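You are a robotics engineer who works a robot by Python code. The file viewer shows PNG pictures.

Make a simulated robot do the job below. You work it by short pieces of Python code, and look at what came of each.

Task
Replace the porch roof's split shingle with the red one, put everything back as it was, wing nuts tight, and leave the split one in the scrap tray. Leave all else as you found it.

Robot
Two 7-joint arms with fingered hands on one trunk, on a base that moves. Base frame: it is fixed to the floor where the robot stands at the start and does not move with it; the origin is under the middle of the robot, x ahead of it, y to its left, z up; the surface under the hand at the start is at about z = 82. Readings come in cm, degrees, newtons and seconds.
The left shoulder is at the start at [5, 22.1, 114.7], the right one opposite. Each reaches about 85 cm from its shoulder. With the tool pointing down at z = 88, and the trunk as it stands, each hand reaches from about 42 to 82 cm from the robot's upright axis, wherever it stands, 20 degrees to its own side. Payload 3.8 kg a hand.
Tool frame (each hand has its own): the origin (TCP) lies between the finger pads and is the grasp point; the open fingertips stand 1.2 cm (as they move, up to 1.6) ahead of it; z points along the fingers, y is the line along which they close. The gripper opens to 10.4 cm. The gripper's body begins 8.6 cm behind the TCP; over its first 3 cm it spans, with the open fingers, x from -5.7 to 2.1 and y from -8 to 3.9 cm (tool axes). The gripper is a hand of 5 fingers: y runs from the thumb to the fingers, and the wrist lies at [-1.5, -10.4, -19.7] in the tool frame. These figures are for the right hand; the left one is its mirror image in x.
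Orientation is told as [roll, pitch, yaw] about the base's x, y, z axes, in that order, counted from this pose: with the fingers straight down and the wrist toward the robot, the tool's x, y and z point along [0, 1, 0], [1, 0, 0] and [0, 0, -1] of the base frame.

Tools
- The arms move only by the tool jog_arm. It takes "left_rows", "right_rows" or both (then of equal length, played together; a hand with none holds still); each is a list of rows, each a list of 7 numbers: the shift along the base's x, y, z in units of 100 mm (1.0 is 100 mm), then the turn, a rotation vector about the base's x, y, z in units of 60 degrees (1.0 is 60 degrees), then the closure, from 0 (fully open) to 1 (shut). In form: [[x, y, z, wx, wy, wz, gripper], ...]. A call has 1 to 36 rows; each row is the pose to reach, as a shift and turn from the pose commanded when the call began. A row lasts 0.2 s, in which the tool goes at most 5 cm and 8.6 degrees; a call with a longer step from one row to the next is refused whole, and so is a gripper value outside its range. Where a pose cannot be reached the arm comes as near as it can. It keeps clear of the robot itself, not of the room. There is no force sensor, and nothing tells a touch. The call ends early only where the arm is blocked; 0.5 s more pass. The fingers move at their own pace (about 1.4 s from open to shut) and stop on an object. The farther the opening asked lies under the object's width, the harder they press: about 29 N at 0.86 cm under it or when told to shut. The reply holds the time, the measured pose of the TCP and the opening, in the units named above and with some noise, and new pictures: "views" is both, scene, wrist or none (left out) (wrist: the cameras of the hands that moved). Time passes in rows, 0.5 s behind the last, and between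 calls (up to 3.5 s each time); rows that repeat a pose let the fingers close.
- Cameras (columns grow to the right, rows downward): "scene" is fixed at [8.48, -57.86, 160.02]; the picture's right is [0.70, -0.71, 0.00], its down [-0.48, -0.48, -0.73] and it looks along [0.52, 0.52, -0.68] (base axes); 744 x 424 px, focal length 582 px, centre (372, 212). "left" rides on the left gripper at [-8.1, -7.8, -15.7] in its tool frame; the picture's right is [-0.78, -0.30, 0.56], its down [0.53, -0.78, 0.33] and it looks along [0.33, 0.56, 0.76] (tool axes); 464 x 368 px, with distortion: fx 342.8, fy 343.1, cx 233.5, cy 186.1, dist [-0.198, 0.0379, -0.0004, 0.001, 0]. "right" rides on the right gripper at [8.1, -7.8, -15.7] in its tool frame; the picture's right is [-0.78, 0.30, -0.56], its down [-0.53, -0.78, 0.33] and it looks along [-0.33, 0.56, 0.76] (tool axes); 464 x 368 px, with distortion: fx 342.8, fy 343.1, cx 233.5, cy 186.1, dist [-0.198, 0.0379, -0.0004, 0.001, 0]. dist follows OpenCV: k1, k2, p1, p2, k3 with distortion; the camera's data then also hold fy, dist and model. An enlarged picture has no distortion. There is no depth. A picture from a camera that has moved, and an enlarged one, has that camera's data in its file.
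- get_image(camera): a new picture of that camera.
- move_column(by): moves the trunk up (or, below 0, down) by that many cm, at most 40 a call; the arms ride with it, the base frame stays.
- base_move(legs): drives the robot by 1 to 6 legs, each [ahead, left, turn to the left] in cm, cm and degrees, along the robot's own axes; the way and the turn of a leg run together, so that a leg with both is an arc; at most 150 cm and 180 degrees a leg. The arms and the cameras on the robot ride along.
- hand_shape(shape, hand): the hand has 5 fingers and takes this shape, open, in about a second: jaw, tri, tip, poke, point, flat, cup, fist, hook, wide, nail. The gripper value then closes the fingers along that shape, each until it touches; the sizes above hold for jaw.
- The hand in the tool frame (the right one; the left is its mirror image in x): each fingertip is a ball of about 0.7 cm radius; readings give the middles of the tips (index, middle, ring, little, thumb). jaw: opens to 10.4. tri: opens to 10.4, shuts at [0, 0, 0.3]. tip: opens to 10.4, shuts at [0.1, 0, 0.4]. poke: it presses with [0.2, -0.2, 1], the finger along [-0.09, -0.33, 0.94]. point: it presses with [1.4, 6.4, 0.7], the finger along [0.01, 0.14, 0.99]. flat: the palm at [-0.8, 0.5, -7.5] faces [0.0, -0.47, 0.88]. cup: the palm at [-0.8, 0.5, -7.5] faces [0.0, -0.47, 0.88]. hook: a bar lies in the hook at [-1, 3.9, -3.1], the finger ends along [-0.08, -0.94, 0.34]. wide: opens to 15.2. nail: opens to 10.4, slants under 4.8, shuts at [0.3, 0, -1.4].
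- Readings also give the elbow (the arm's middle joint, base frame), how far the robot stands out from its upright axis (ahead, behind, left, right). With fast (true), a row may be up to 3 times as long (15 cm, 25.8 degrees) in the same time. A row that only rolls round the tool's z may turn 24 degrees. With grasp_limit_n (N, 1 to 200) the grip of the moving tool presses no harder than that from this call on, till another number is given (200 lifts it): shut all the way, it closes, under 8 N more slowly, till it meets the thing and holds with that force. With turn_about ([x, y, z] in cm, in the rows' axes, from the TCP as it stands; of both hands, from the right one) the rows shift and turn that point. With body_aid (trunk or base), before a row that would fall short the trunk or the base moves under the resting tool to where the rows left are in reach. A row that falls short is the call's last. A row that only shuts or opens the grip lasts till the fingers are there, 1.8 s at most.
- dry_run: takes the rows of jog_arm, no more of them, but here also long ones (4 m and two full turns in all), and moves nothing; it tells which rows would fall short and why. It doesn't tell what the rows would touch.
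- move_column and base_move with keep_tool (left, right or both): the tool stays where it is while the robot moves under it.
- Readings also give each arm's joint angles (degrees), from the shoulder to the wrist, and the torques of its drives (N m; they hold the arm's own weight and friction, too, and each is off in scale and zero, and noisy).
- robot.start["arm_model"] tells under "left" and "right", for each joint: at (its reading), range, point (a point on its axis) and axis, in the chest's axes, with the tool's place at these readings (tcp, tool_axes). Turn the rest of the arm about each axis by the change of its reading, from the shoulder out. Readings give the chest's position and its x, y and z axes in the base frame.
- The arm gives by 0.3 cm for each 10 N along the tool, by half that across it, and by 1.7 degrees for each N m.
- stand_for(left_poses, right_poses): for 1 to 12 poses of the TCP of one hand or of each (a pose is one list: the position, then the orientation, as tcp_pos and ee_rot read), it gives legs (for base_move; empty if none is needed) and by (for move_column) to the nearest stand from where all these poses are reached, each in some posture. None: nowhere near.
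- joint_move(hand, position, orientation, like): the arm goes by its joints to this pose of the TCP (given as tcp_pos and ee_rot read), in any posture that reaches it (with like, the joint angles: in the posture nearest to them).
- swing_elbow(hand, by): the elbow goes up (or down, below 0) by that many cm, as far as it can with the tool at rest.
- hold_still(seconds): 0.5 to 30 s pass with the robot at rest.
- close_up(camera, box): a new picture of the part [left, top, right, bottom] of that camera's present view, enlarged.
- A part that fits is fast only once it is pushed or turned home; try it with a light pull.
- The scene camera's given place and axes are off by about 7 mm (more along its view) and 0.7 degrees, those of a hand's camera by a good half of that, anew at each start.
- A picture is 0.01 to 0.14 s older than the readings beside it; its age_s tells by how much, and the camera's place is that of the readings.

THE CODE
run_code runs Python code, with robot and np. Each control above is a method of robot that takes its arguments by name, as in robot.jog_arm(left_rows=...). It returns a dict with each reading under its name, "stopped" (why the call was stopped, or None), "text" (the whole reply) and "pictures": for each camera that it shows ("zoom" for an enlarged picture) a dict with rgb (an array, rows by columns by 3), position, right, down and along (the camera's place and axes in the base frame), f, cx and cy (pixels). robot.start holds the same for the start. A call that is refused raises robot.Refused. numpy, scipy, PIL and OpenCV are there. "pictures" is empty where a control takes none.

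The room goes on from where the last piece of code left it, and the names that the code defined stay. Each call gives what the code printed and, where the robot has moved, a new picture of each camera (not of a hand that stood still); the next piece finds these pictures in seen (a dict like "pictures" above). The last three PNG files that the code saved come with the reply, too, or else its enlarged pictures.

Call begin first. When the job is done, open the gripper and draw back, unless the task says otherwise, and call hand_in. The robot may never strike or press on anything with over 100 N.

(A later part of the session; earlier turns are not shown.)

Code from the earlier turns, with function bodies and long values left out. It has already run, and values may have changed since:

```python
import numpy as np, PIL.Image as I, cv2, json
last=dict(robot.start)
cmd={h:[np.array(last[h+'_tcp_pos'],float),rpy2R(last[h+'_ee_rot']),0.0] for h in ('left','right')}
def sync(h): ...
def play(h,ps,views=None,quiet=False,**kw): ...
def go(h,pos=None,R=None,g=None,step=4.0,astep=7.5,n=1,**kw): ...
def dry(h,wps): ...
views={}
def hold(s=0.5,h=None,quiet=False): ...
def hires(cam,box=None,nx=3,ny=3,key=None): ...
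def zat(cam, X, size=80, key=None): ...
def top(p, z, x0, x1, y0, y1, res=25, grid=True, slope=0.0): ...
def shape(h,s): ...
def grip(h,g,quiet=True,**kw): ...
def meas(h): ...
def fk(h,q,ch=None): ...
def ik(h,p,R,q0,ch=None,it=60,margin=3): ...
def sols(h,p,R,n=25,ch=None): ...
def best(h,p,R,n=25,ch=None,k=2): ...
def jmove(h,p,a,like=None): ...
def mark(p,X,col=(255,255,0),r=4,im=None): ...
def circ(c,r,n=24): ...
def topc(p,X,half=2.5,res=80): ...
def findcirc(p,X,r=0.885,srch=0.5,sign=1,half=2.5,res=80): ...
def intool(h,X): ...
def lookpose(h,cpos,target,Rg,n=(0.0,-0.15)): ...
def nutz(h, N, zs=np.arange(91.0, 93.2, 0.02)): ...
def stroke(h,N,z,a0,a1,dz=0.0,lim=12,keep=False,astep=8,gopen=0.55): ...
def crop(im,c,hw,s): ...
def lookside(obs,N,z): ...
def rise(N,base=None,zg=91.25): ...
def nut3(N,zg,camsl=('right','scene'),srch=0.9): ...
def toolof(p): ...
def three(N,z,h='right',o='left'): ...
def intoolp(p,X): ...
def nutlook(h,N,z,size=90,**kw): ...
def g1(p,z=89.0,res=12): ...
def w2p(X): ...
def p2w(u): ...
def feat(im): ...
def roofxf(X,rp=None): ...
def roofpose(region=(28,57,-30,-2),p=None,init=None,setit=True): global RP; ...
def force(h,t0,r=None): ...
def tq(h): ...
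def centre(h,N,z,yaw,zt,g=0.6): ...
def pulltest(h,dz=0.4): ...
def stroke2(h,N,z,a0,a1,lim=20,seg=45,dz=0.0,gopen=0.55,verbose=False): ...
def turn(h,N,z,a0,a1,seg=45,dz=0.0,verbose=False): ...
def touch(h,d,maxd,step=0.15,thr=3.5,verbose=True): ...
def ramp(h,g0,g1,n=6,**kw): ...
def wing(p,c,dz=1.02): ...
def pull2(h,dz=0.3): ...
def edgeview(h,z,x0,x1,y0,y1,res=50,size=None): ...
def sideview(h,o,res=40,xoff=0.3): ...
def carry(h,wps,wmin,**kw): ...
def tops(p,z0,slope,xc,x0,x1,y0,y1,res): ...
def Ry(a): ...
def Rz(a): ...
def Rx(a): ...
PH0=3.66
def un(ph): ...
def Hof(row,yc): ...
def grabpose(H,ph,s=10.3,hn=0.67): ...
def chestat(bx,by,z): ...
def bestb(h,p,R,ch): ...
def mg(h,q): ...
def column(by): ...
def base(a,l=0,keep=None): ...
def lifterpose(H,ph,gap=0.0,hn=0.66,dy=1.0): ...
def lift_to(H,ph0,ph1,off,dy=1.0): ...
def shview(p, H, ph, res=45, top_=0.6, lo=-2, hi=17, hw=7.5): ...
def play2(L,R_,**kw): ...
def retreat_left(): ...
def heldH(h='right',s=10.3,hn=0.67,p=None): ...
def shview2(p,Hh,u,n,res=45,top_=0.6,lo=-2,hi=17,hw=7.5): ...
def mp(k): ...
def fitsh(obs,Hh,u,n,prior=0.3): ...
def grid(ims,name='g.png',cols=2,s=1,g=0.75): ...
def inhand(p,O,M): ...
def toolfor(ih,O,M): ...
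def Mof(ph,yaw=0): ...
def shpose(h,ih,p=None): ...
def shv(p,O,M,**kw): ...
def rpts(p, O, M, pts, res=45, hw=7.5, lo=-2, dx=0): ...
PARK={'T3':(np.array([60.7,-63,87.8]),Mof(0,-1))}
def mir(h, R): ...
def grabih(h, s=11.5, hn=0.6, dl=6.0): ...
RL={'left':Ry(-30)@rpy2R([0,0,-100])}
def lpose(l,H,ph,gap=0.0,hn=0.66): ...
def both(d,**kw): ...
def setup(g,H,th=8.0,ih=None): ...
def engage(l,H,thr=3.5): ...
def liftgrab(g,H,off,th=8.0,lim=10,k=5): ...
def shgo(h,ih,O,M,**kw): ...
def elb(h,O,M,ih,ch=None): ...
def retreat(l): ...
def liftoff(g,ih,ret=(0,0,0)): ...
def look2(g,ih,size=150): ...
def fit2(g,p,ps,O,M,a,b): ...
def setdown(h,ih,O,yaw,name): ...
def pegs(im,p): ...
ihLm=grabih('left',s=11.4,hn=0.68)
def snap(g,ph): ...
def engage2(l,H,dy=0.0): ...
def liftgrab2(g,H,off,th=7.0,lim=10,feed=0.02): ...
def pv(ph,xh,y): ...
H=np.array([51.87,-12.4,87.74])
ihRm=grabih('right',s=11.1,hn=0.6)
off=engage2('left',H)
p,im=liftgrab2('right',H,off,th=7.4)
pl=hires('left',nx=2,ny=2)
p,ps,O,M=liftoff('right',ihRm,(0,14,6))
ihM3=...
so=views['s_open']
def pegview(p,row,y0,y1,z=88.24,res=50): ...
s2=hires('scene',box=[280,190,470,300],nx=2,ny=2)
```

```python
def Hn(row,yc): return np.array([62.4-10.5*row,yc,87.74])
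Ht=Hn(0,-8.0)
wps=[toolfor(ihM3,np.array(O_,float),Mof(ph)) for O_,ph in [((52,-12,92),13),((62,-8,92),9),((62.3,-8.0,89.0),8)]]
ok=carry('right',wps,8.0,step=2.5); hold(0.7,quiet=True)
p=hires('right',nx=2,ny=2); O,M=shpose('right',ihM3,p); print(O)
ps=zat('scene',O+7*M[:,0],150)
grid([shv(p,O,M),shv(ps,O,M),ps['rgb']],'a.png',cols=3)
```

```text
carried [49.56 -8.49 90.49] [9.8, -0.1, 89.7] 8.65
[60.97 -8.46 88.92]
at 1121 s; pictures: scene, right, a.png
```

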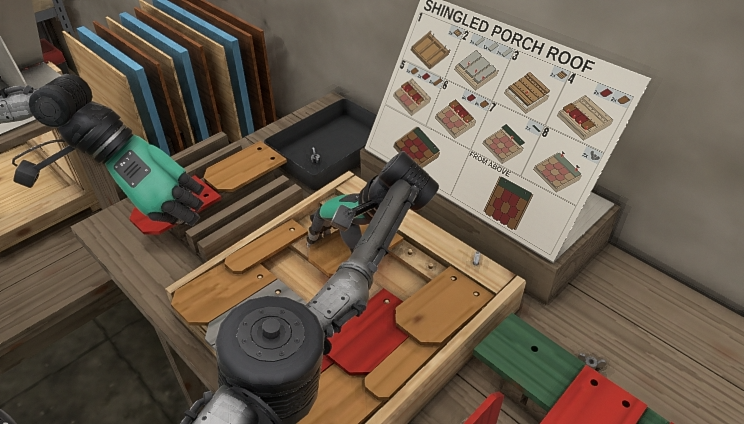

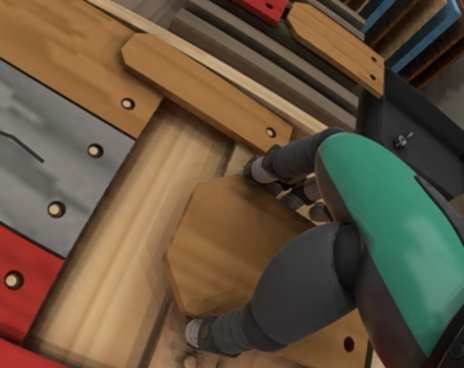

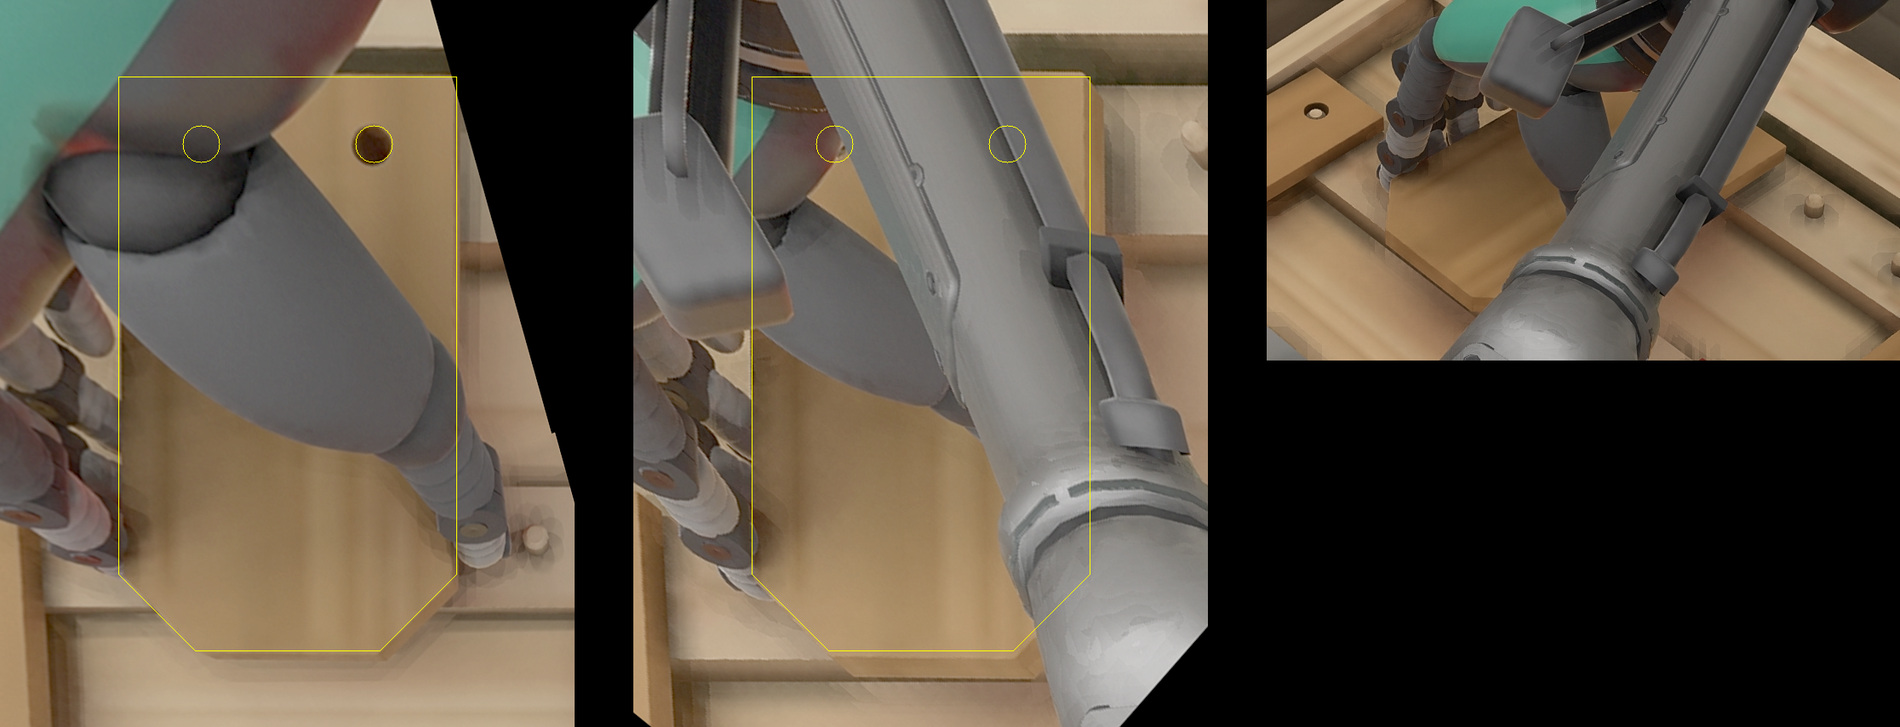

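```python
print(last['text'][:1500]); print(cmd['right'][0],meas('right')[0])
print(dry('right',[(cmd['right'][0]+[0,0,0.5],None)]))
```

```text
time: 1121.4
left_tcp_pos: [33.8, 4.78, 101.73]
left_ee_rot: [29.8, 4.9, -98.7]
left_grip_width: 0.0
left_shape: poke
left_fingertips: [[-0.3, -0.1, 0.34], [0.83, -0.29, -4.7], [2.56, -0.81, -5.51], [3.79, -0.88, -6.21], [-0.62, -0.4, -4.07]]
left_joint angles: [87.5, 83.6, -71.2, 127.6, 109.0, -57.9, -69.2]
left_joint torques: [9.93, 3.78, 8.3, -0.12, 0.25, 0.69, -0.22]
left_elbow: [1.24, 34.97, 115.95]
right_tcp_pos: [49.58, -8.49, 90.52]
right_ee_rot: [9.7, 0.0, 89.7]
right_grip_width: 8.65
right_shape: jaw
right_fingertips: [[0.59, 5.31, 0.41], [-1.05, 5.02, 0.46], [-2.81, 5.1, -0.01], [-4.29, 4.92, -1.58], [0.05, -4.75, 0.3]]
right_joint angles: [90.9, -10.6, -85.5, 12.8, 121.2, -79.2, -68.3]
right_joint torques: [18.8, -1.17, 2.91, 0.63, 0.8, 0.0, -0.06]
right_elbow: [23.45, -29.19, 112.85]
trunk travel left (down, up): [-23.6, 22.1]
robot x, y, heading: [-9.51, -15.51, 0.0]
stands out: [68.8, 36.6, 57.7, 30.6]
chest position: [-8.66, -15.5, 116.34]
chest axes: [[0.9917, 0.0001, -0.1283], [-0.0001, 1.0, -0.0001], [0.1283, 0.0001, 0.9917]]
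[50.92 -7.99 90.51] [49.58 -8.49 90.52]
every row is in reach
right fingertips at the last pose, as now bent (base frame): [[49.0, -3.2, 90.8], [50.7, -3.5, 90.5], [52.4, -3.4, 90.6], [54.1, -3.6, 91.8], [49.5, -13.3, 90.7]]
at 1121 s; pictures: scene
```

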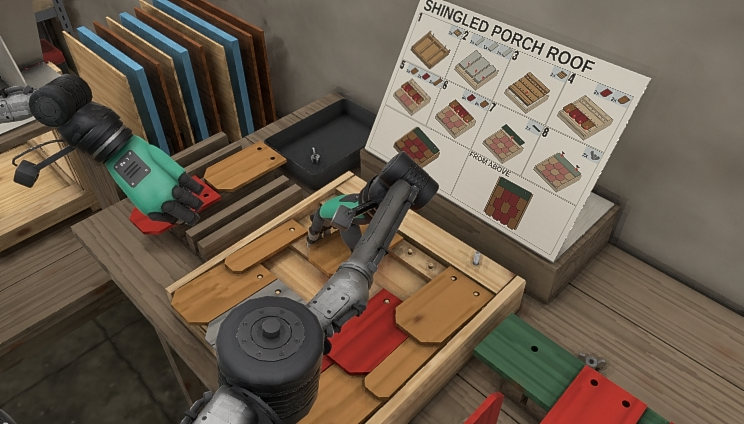

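```python
_play0=play
def play(h,ps,views=None,quiet=False,**kw):
    r=_play0(h,ps,views=views,quiet=quiet,**kw)
    e=meas(h)[0]-cmd[h][0]
    if np.linalg.norm(e)>0.8: print('WARN: far from command',h,e,'elbow angle',last[h+'_joint angles'][3])
    return r
sync('right'); go('right',cmd['right'][0]+[-1,0,2],quiet=True)
base(9,keep='right')
shgo('right',ihM3,(62.3,-8.0,91),Mof(8),step=1.5); shgo('right',ihM3,(62.3,-8.0,89.0),Mof(8),step=1); hold(0.7,quiet=True)
p=hires('right',nx=2,ny=2); O,M=shpose('right',ihM3,p); print(O,meas('right')[0]-cmd['right'][0])
ps=zat('scene',O+7*M[:,0],150)
grid([shv(p,O,M),shv(ps,O,M)],'a.png',cols=2)
```

```text
base [-0.11, -15.57, -0.1] chest [0.31, -15.45, 116.39] elbows [10.36, 35.2, 115.91] [32.55, -44.59, 114.29]
[62.17 -7.94 89.15] [-0.23 -0.05  0.08]
at 1129 s; pictures: scene, right, left, a.png
```

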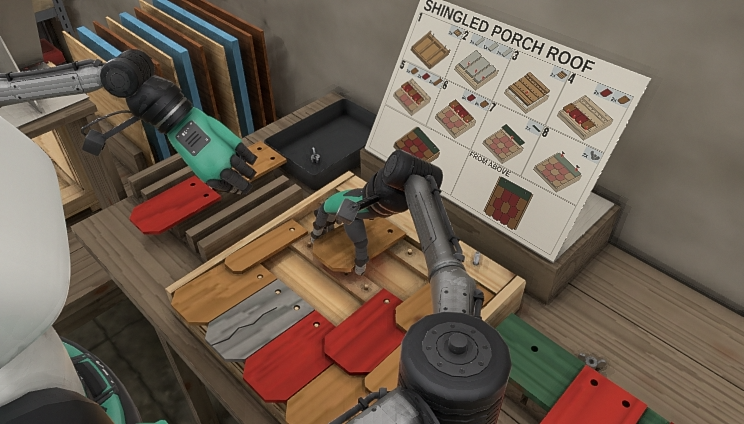

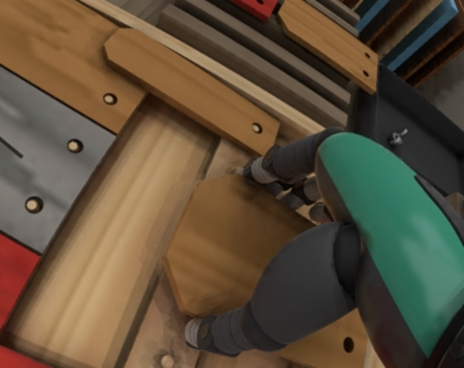

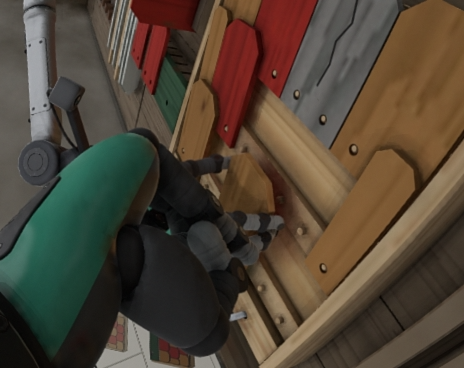

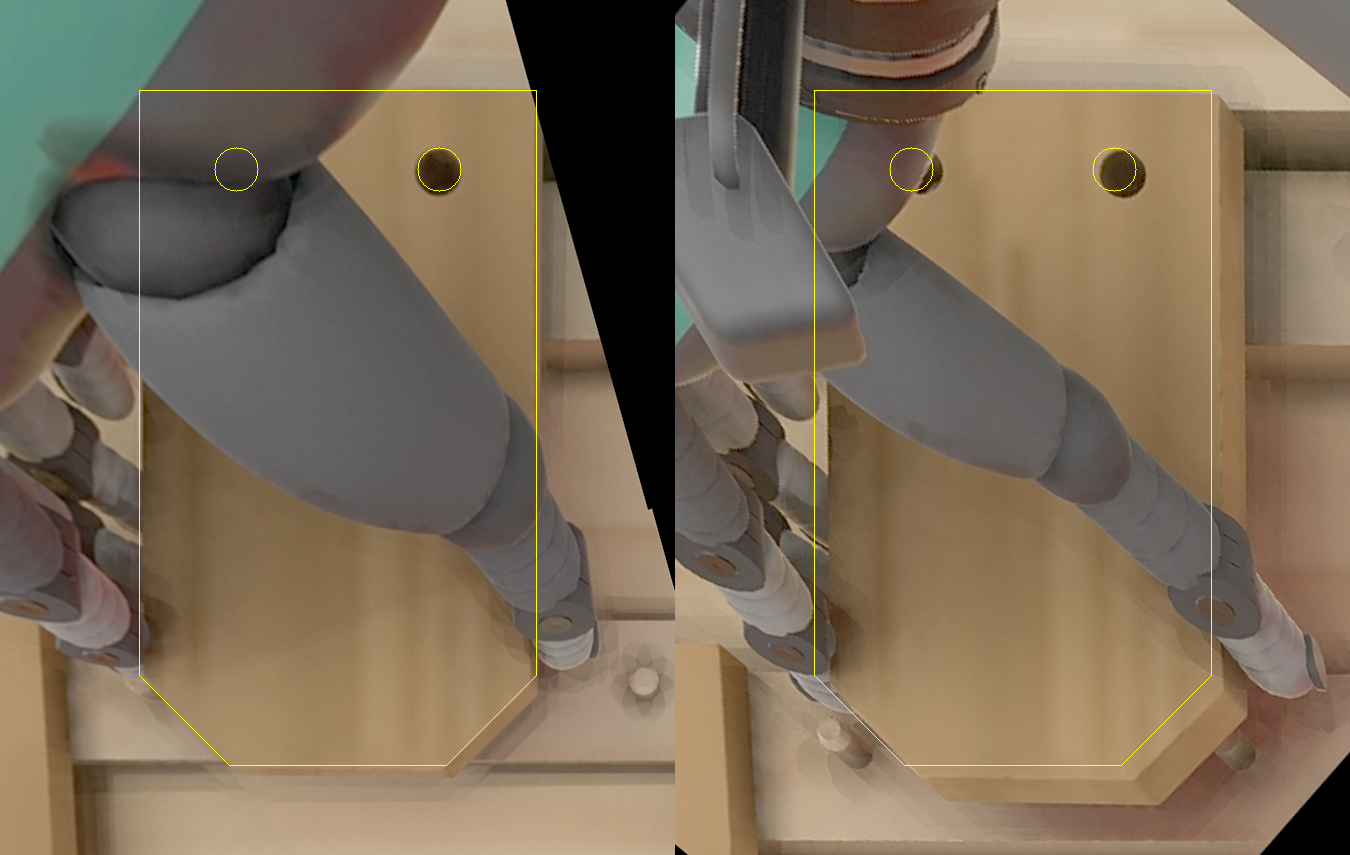

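```python
ihM3=fit2('right',p,ps,O,M,{'or':(437,173),'tl':(231,769),'tr':(445,769),'sr':(532,678)},{'hr':(1220,95),'or':(1123,174),'tl':(919,777),'tr':(1135,779),'sr':(1225,688)})
def holes(h,Hh,ph,yaw=0,name='b.png'):
    M_=Mof(ph,yaw); p=hires(h,nx=2,ny=2); ps=zat('scene',Hh+7*M_[:,0],150)
    s=1 if h=='right' else -1
    z1=zat(h,Hh+M_@[1.75,2.25*s,0.3],50); z2=zat('scene',Hh+M_@[1.75,0.8,0.3],60)
    grid([shv(p,Hh,M_),shv(ps,Hh,M_),z1['rgb'],z2['rgb']],name); return p,ps
e=meas('right')[0]-cmd['right'][0]; print(e)
t0=tq('right')
for z,ph in [(88.5,7),(88.2,6.5),(87.95,6),(87.75,6)]:
    shgo('right',ihM3,np.array([62.38,-8.0,z])+[0.15,0,-0.05],Mof(ph),step=0.3); print(z,force('right',t0),shpose('right',ihM3)[0])
p,ps=holes('right',Ht,6)
```

```text
shift (to tail, right, up) [-0.14 -0.11 -0.39] turn (roll, pitch+ = tail down, yaw) [-0.75  1.38 -0.5 ] res [0.08 0.16 0.07 0.07 0.08 0.06 0.06 0.05 0.09]
O [62.29 -7.91 88.98] pitch 6.644598304478542 ih [-11.62   0.1   -0.27]
[-0.23 -0.05  0.08]
88.5 [ 0.44  0.49 -1.03] [62.42 -8.06 88.6 ]
88.2 [ 0.09  0.12 -0.11] [62.44 -8.07 88.24]
87.95 [ 0.35  0.47 -0.14] [62.39 -8.04 87.84]
87.75 [ 0.29  0.58 -0.67] [62.43 -8.04 87.76]
at 1131 s; pictures: scene, right, a.png, b.png
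```

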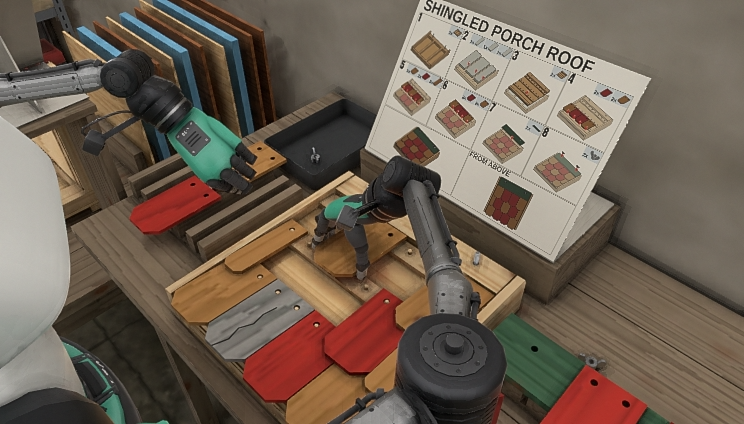

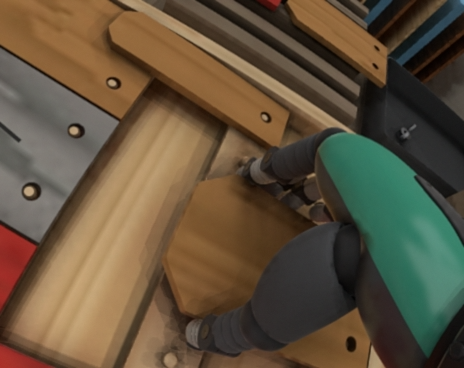

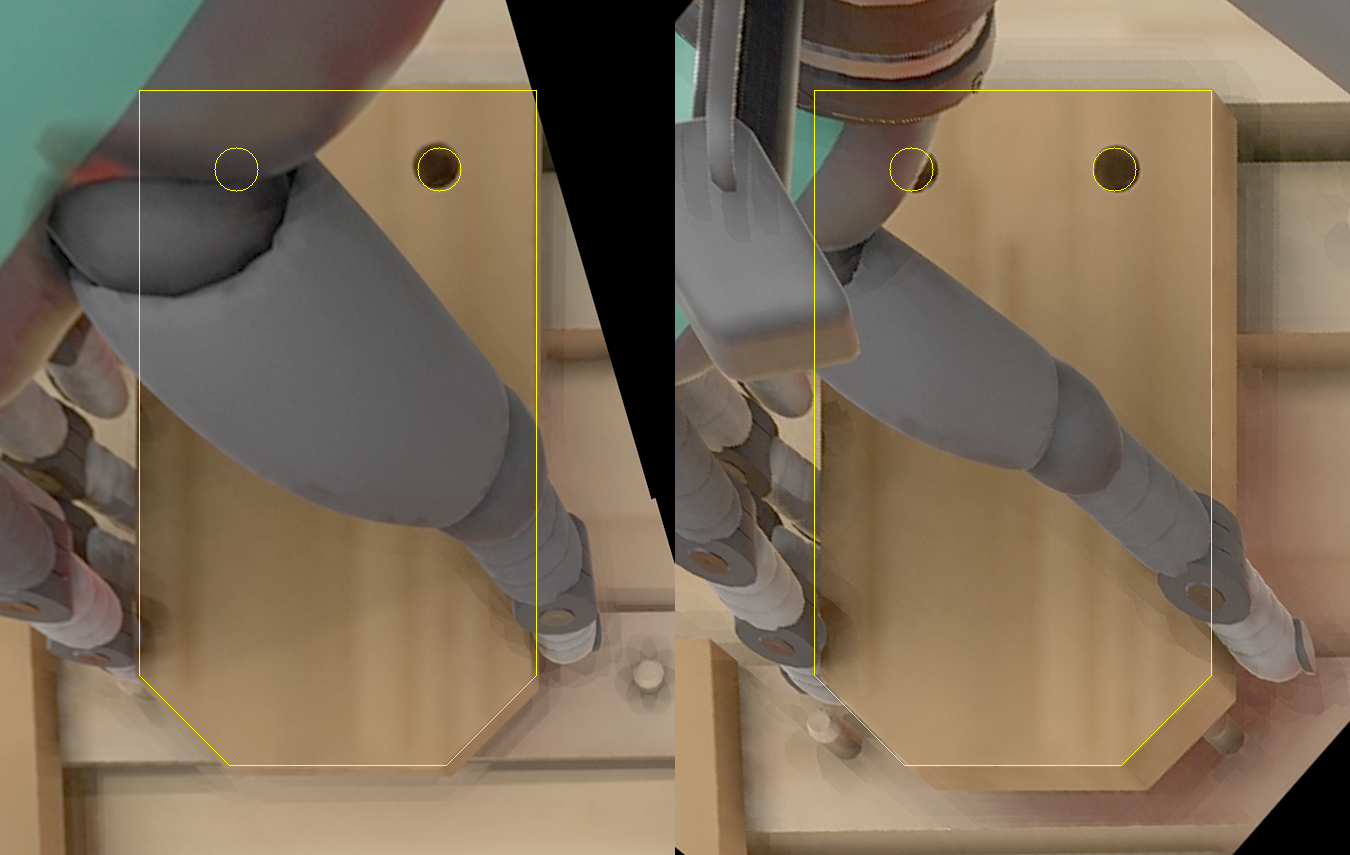

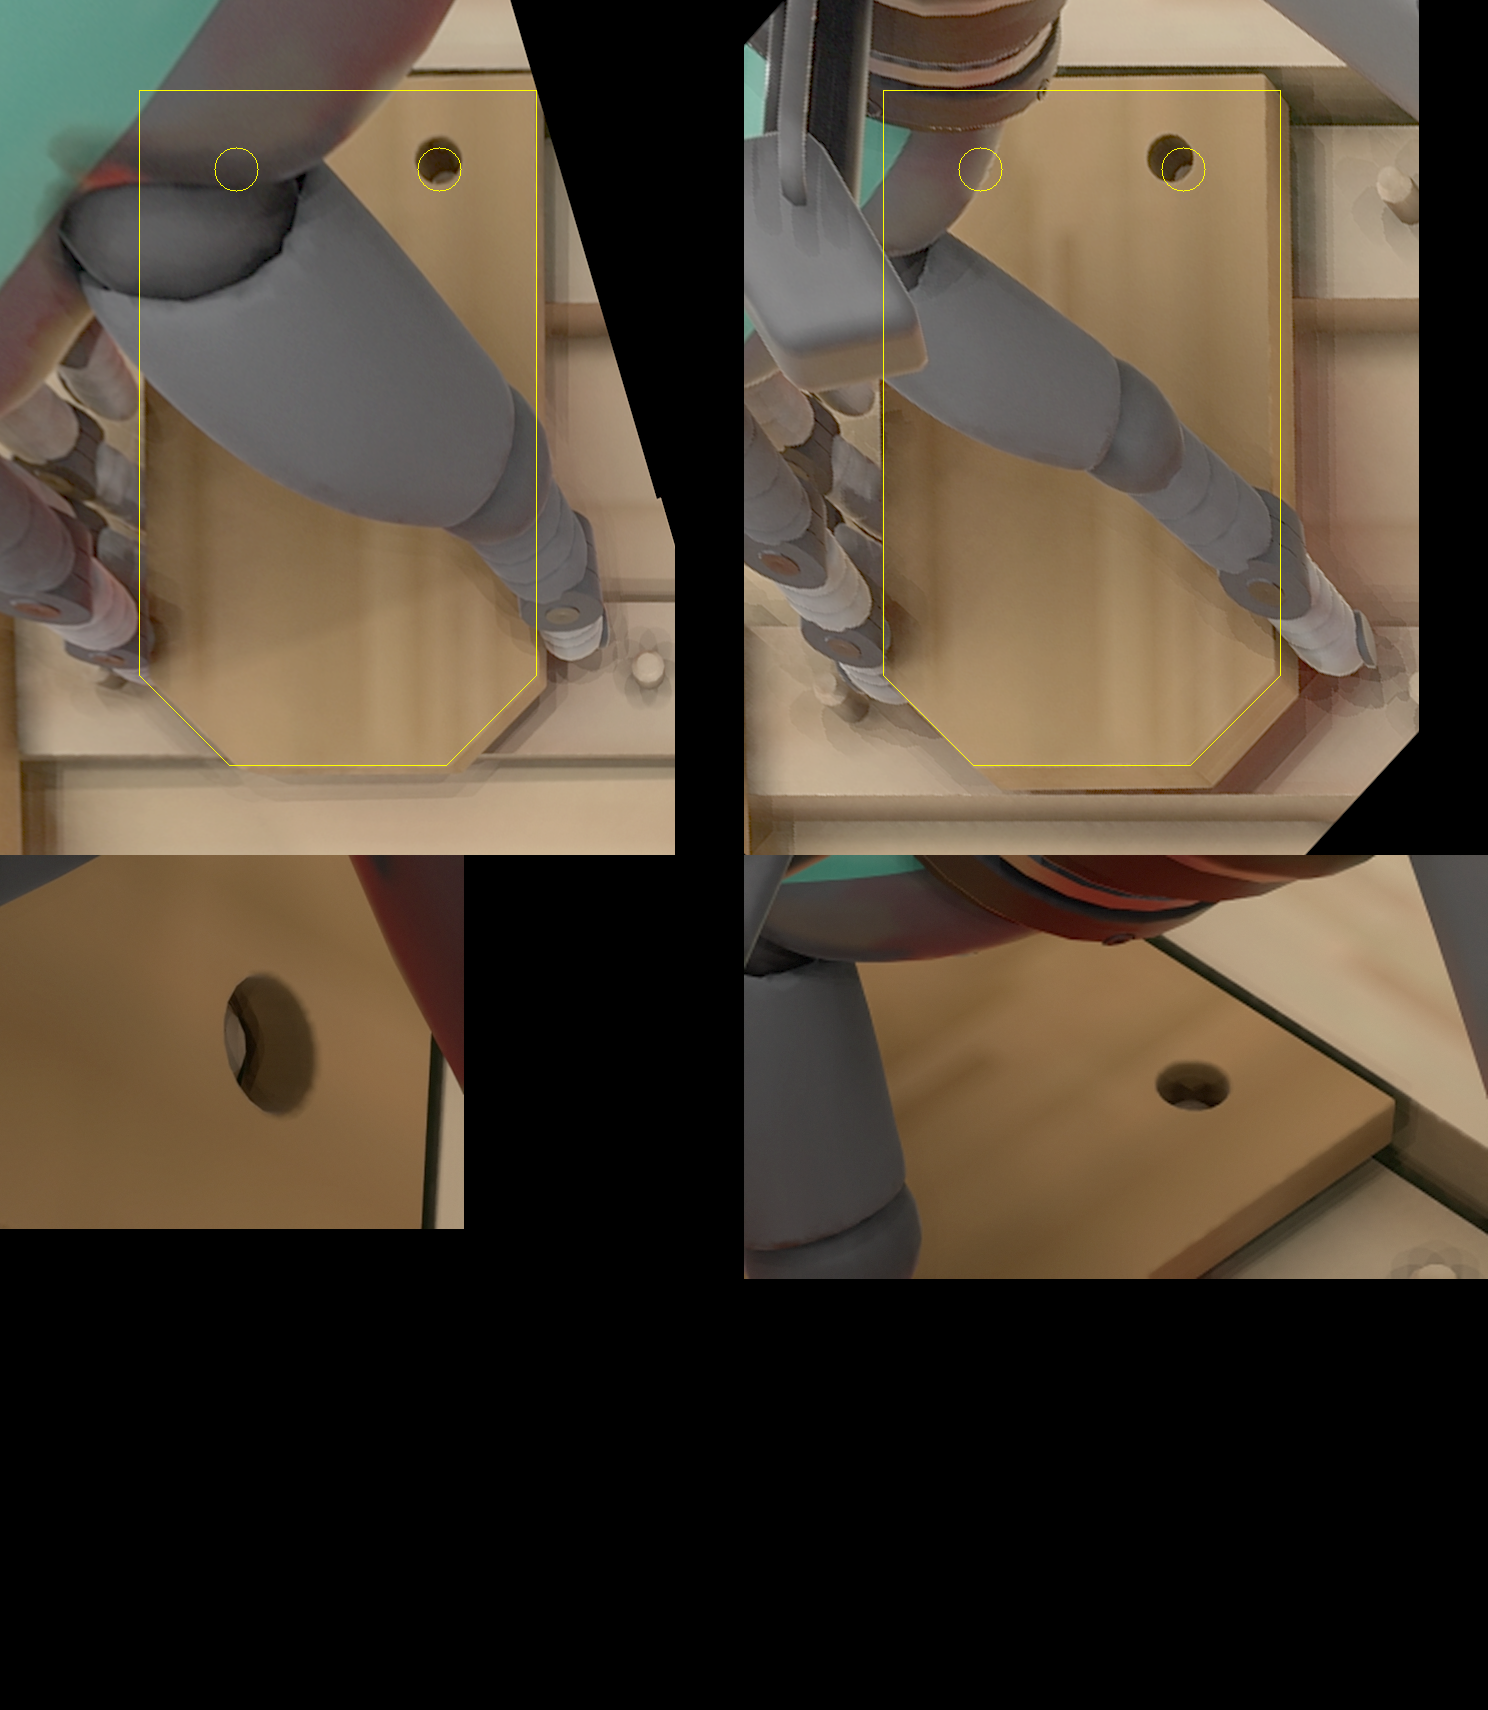

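```python
def wiggle(h,ih,O,M,r=0.15,n=6,dz=0.0):
    P,R=toolfor(ih,np.array(O,float),M); rows=[(P,R,cmd[h][2])]
    for k in range(n+1):
        a=2*np.pi*k/n; rows.append((P+[r*np.cos(a),r*np.sin(a),dz*k/n],R,cmd[h][2]))
    rows+=[(P+[0,0,dz],R,cmd[h][2])]*2
    return play(h,rows,quiet=True)
shgo('right',ihM3,np.array([62.38,-8.0,87.45])+[0.1,0,-0.05],Mof(7.5),step=0.2); print(force('right',t0))
wiggle('right',ihM3,np.array([62.38,-8.0,87.45])+[0.1,0,-0.05],Mof(7.5)); print(force('right',t0))
p,ps=holes('right',Ht,6)
```

```text
[-0.49  0.31  0.13]
[ 0.12 -0.4   0.2 ]
at 1134 s; pictures: scene, b.png
```

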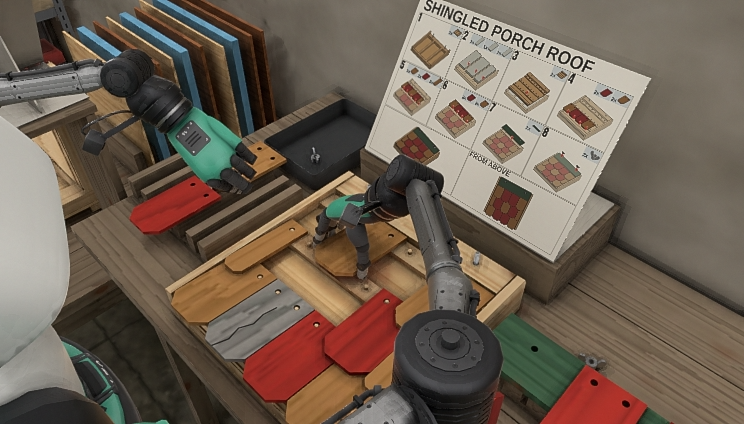

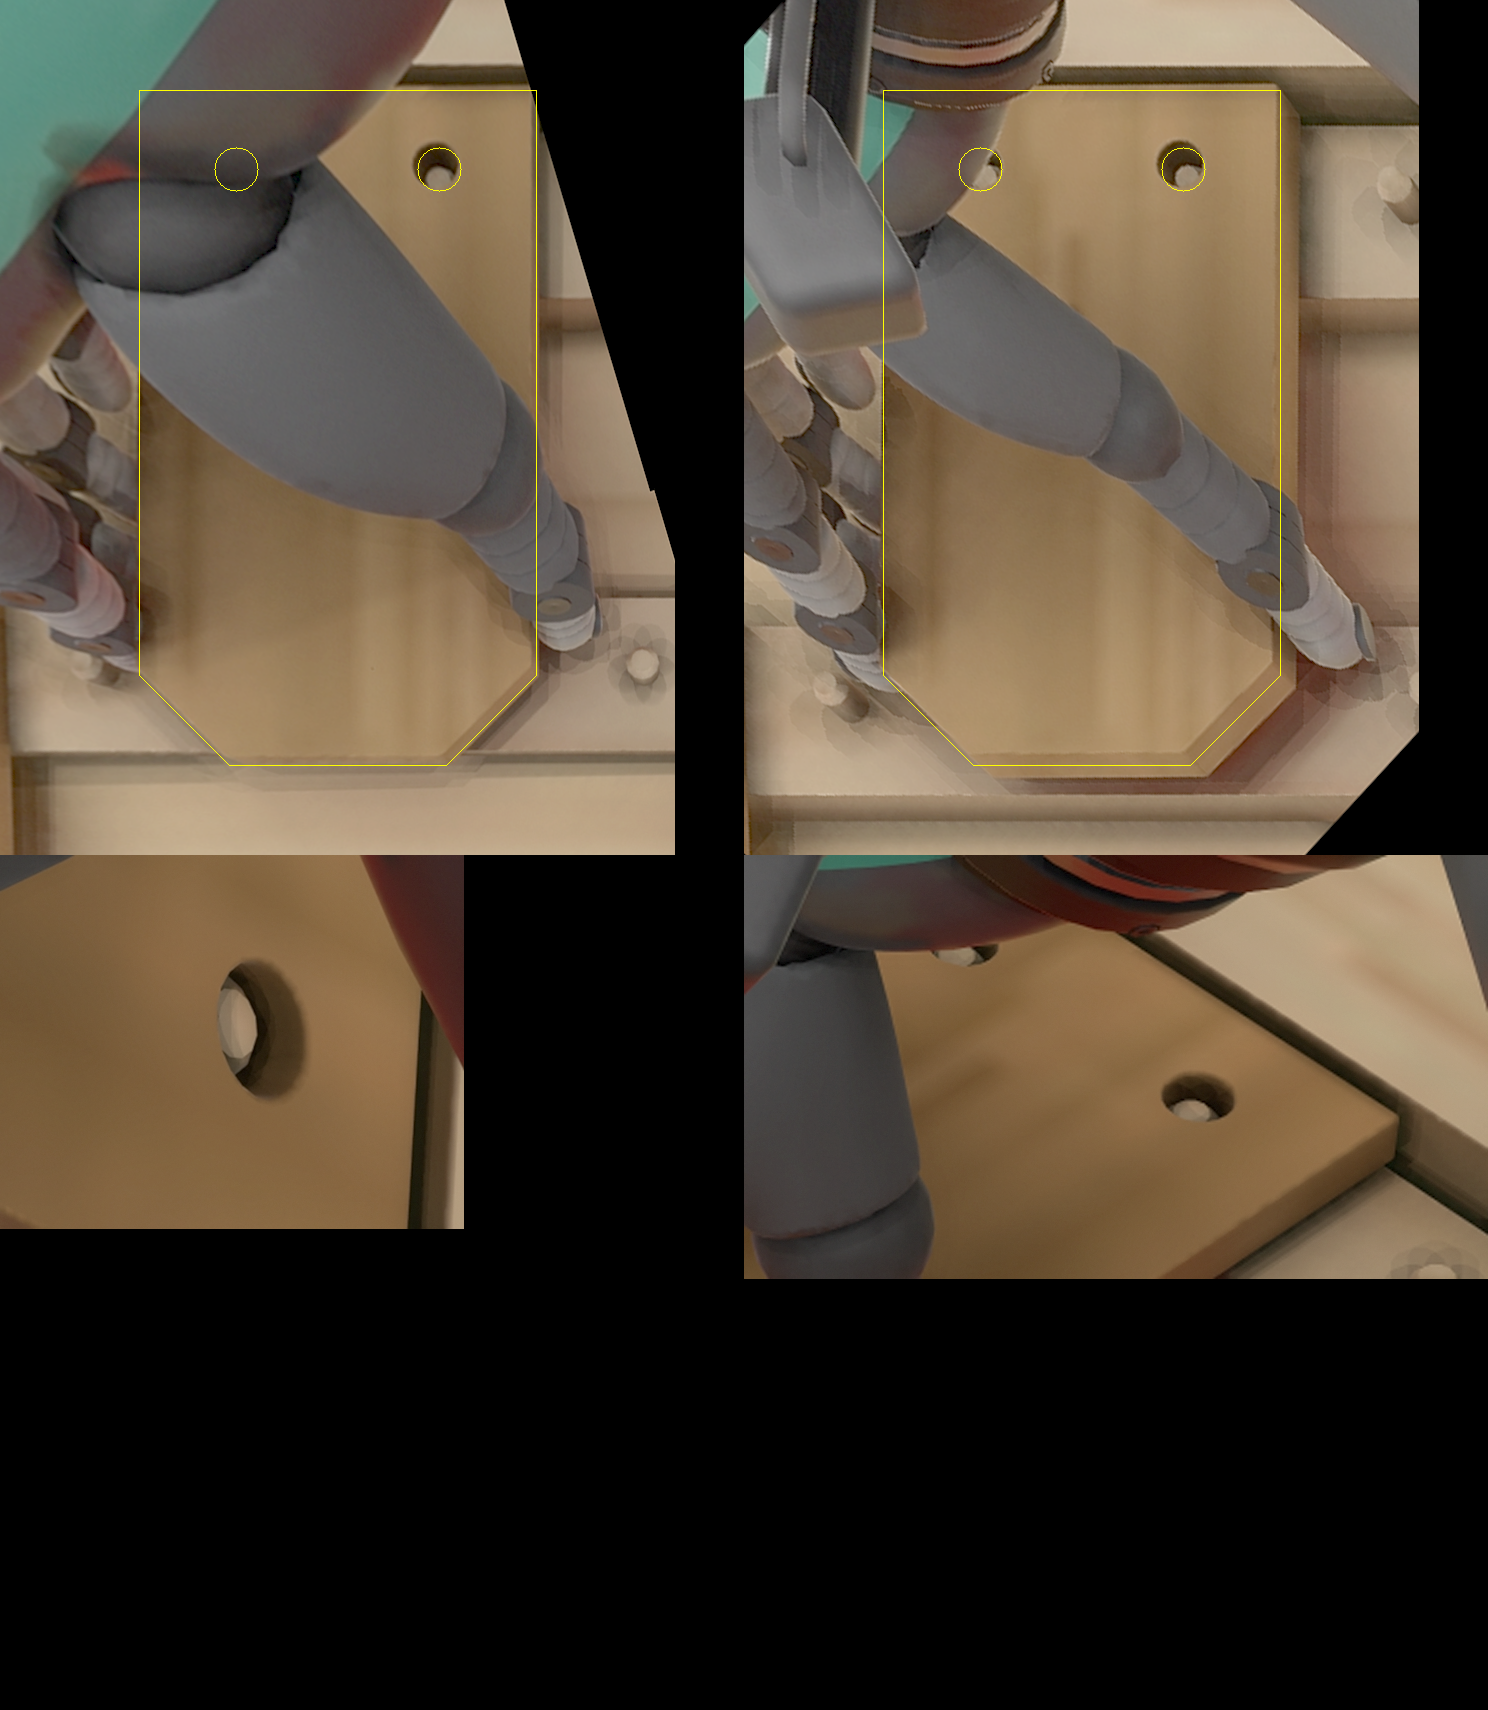

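```python
go('right',cmd['right'][0]+[0,0,-0.2],quiet=True); Pr=cmd['right'][0].copy()
grip('right',0.03); hold(0.5,quiet=True)
go('right',cmd['right'][0]+[0,0,7],step=2,quiet=True); hold(0.5,quiet=True)
p=hires('right',nx=2,ny=2); ps=zat('scene',Ht+[-7,0,0],150)
grid([shv(p,Ht,Mof(2.7)),shv(ps,Ht,Mof(2.7))],'a.png'); print(Pr)
```

```text
[51.01 -8.12 89.06]
at 1142 s; pictures: scene, right, a.png
```

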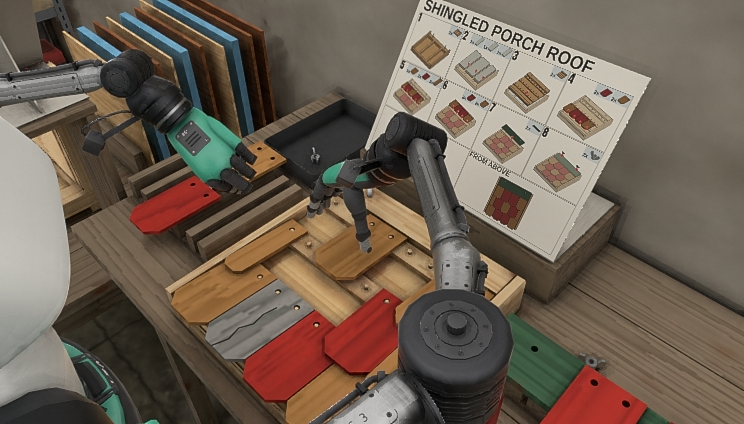

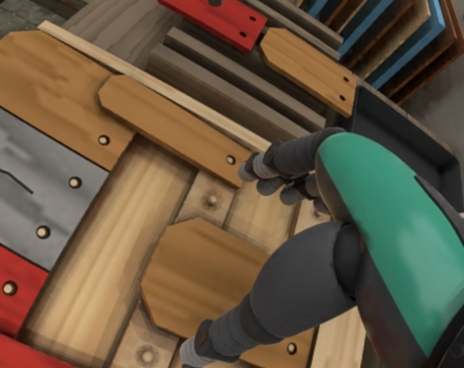

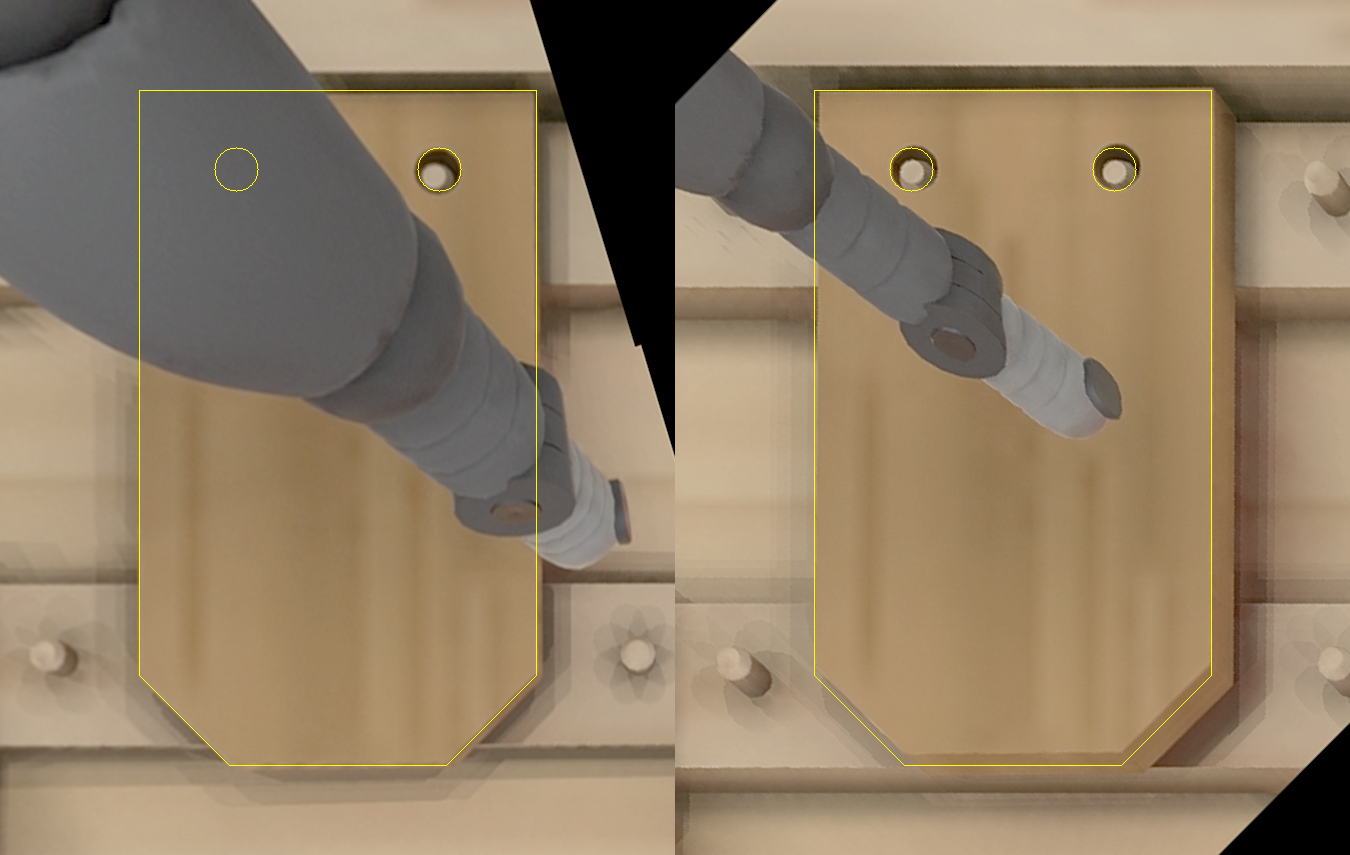

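```python
PARK['M3']=(np.array([62.42,-8.03,87.74]),Mof(2.7))
H=Hn(2,-7.9)
go('right',(50,-22,103),quiet=True); shape('right','poke')
go('right',lpose('right',H,PH0,2.0)+[19,-10,9],RL['right'],g=1.0,quiet=True)
shape('left','jaw'); Pg,Rg=toolfor(ihLm,H,Mof(PH0+7))
go('left',Pg+[19+1,3,12],Rg,g=0.0,quiet=True)
base(-19)
pl=hires('left',nx=2,ny=2); pr=hires('right',nx=2,ny=2)
grid([pl['rgb'],pr['rgb'],shv(pl,H,Mof(PH0)),shv(pr,H,Mof(PH0))],'a.png')
```

```text
base [-19.59, -15.75, 0.1] chest [-19.02, -15.4, 116.57] elbows [10.15, 21.62, 114.8] [4.36, -59.33, 118.1]
at 1156 s; pictures: scene, right, left, a.png
```

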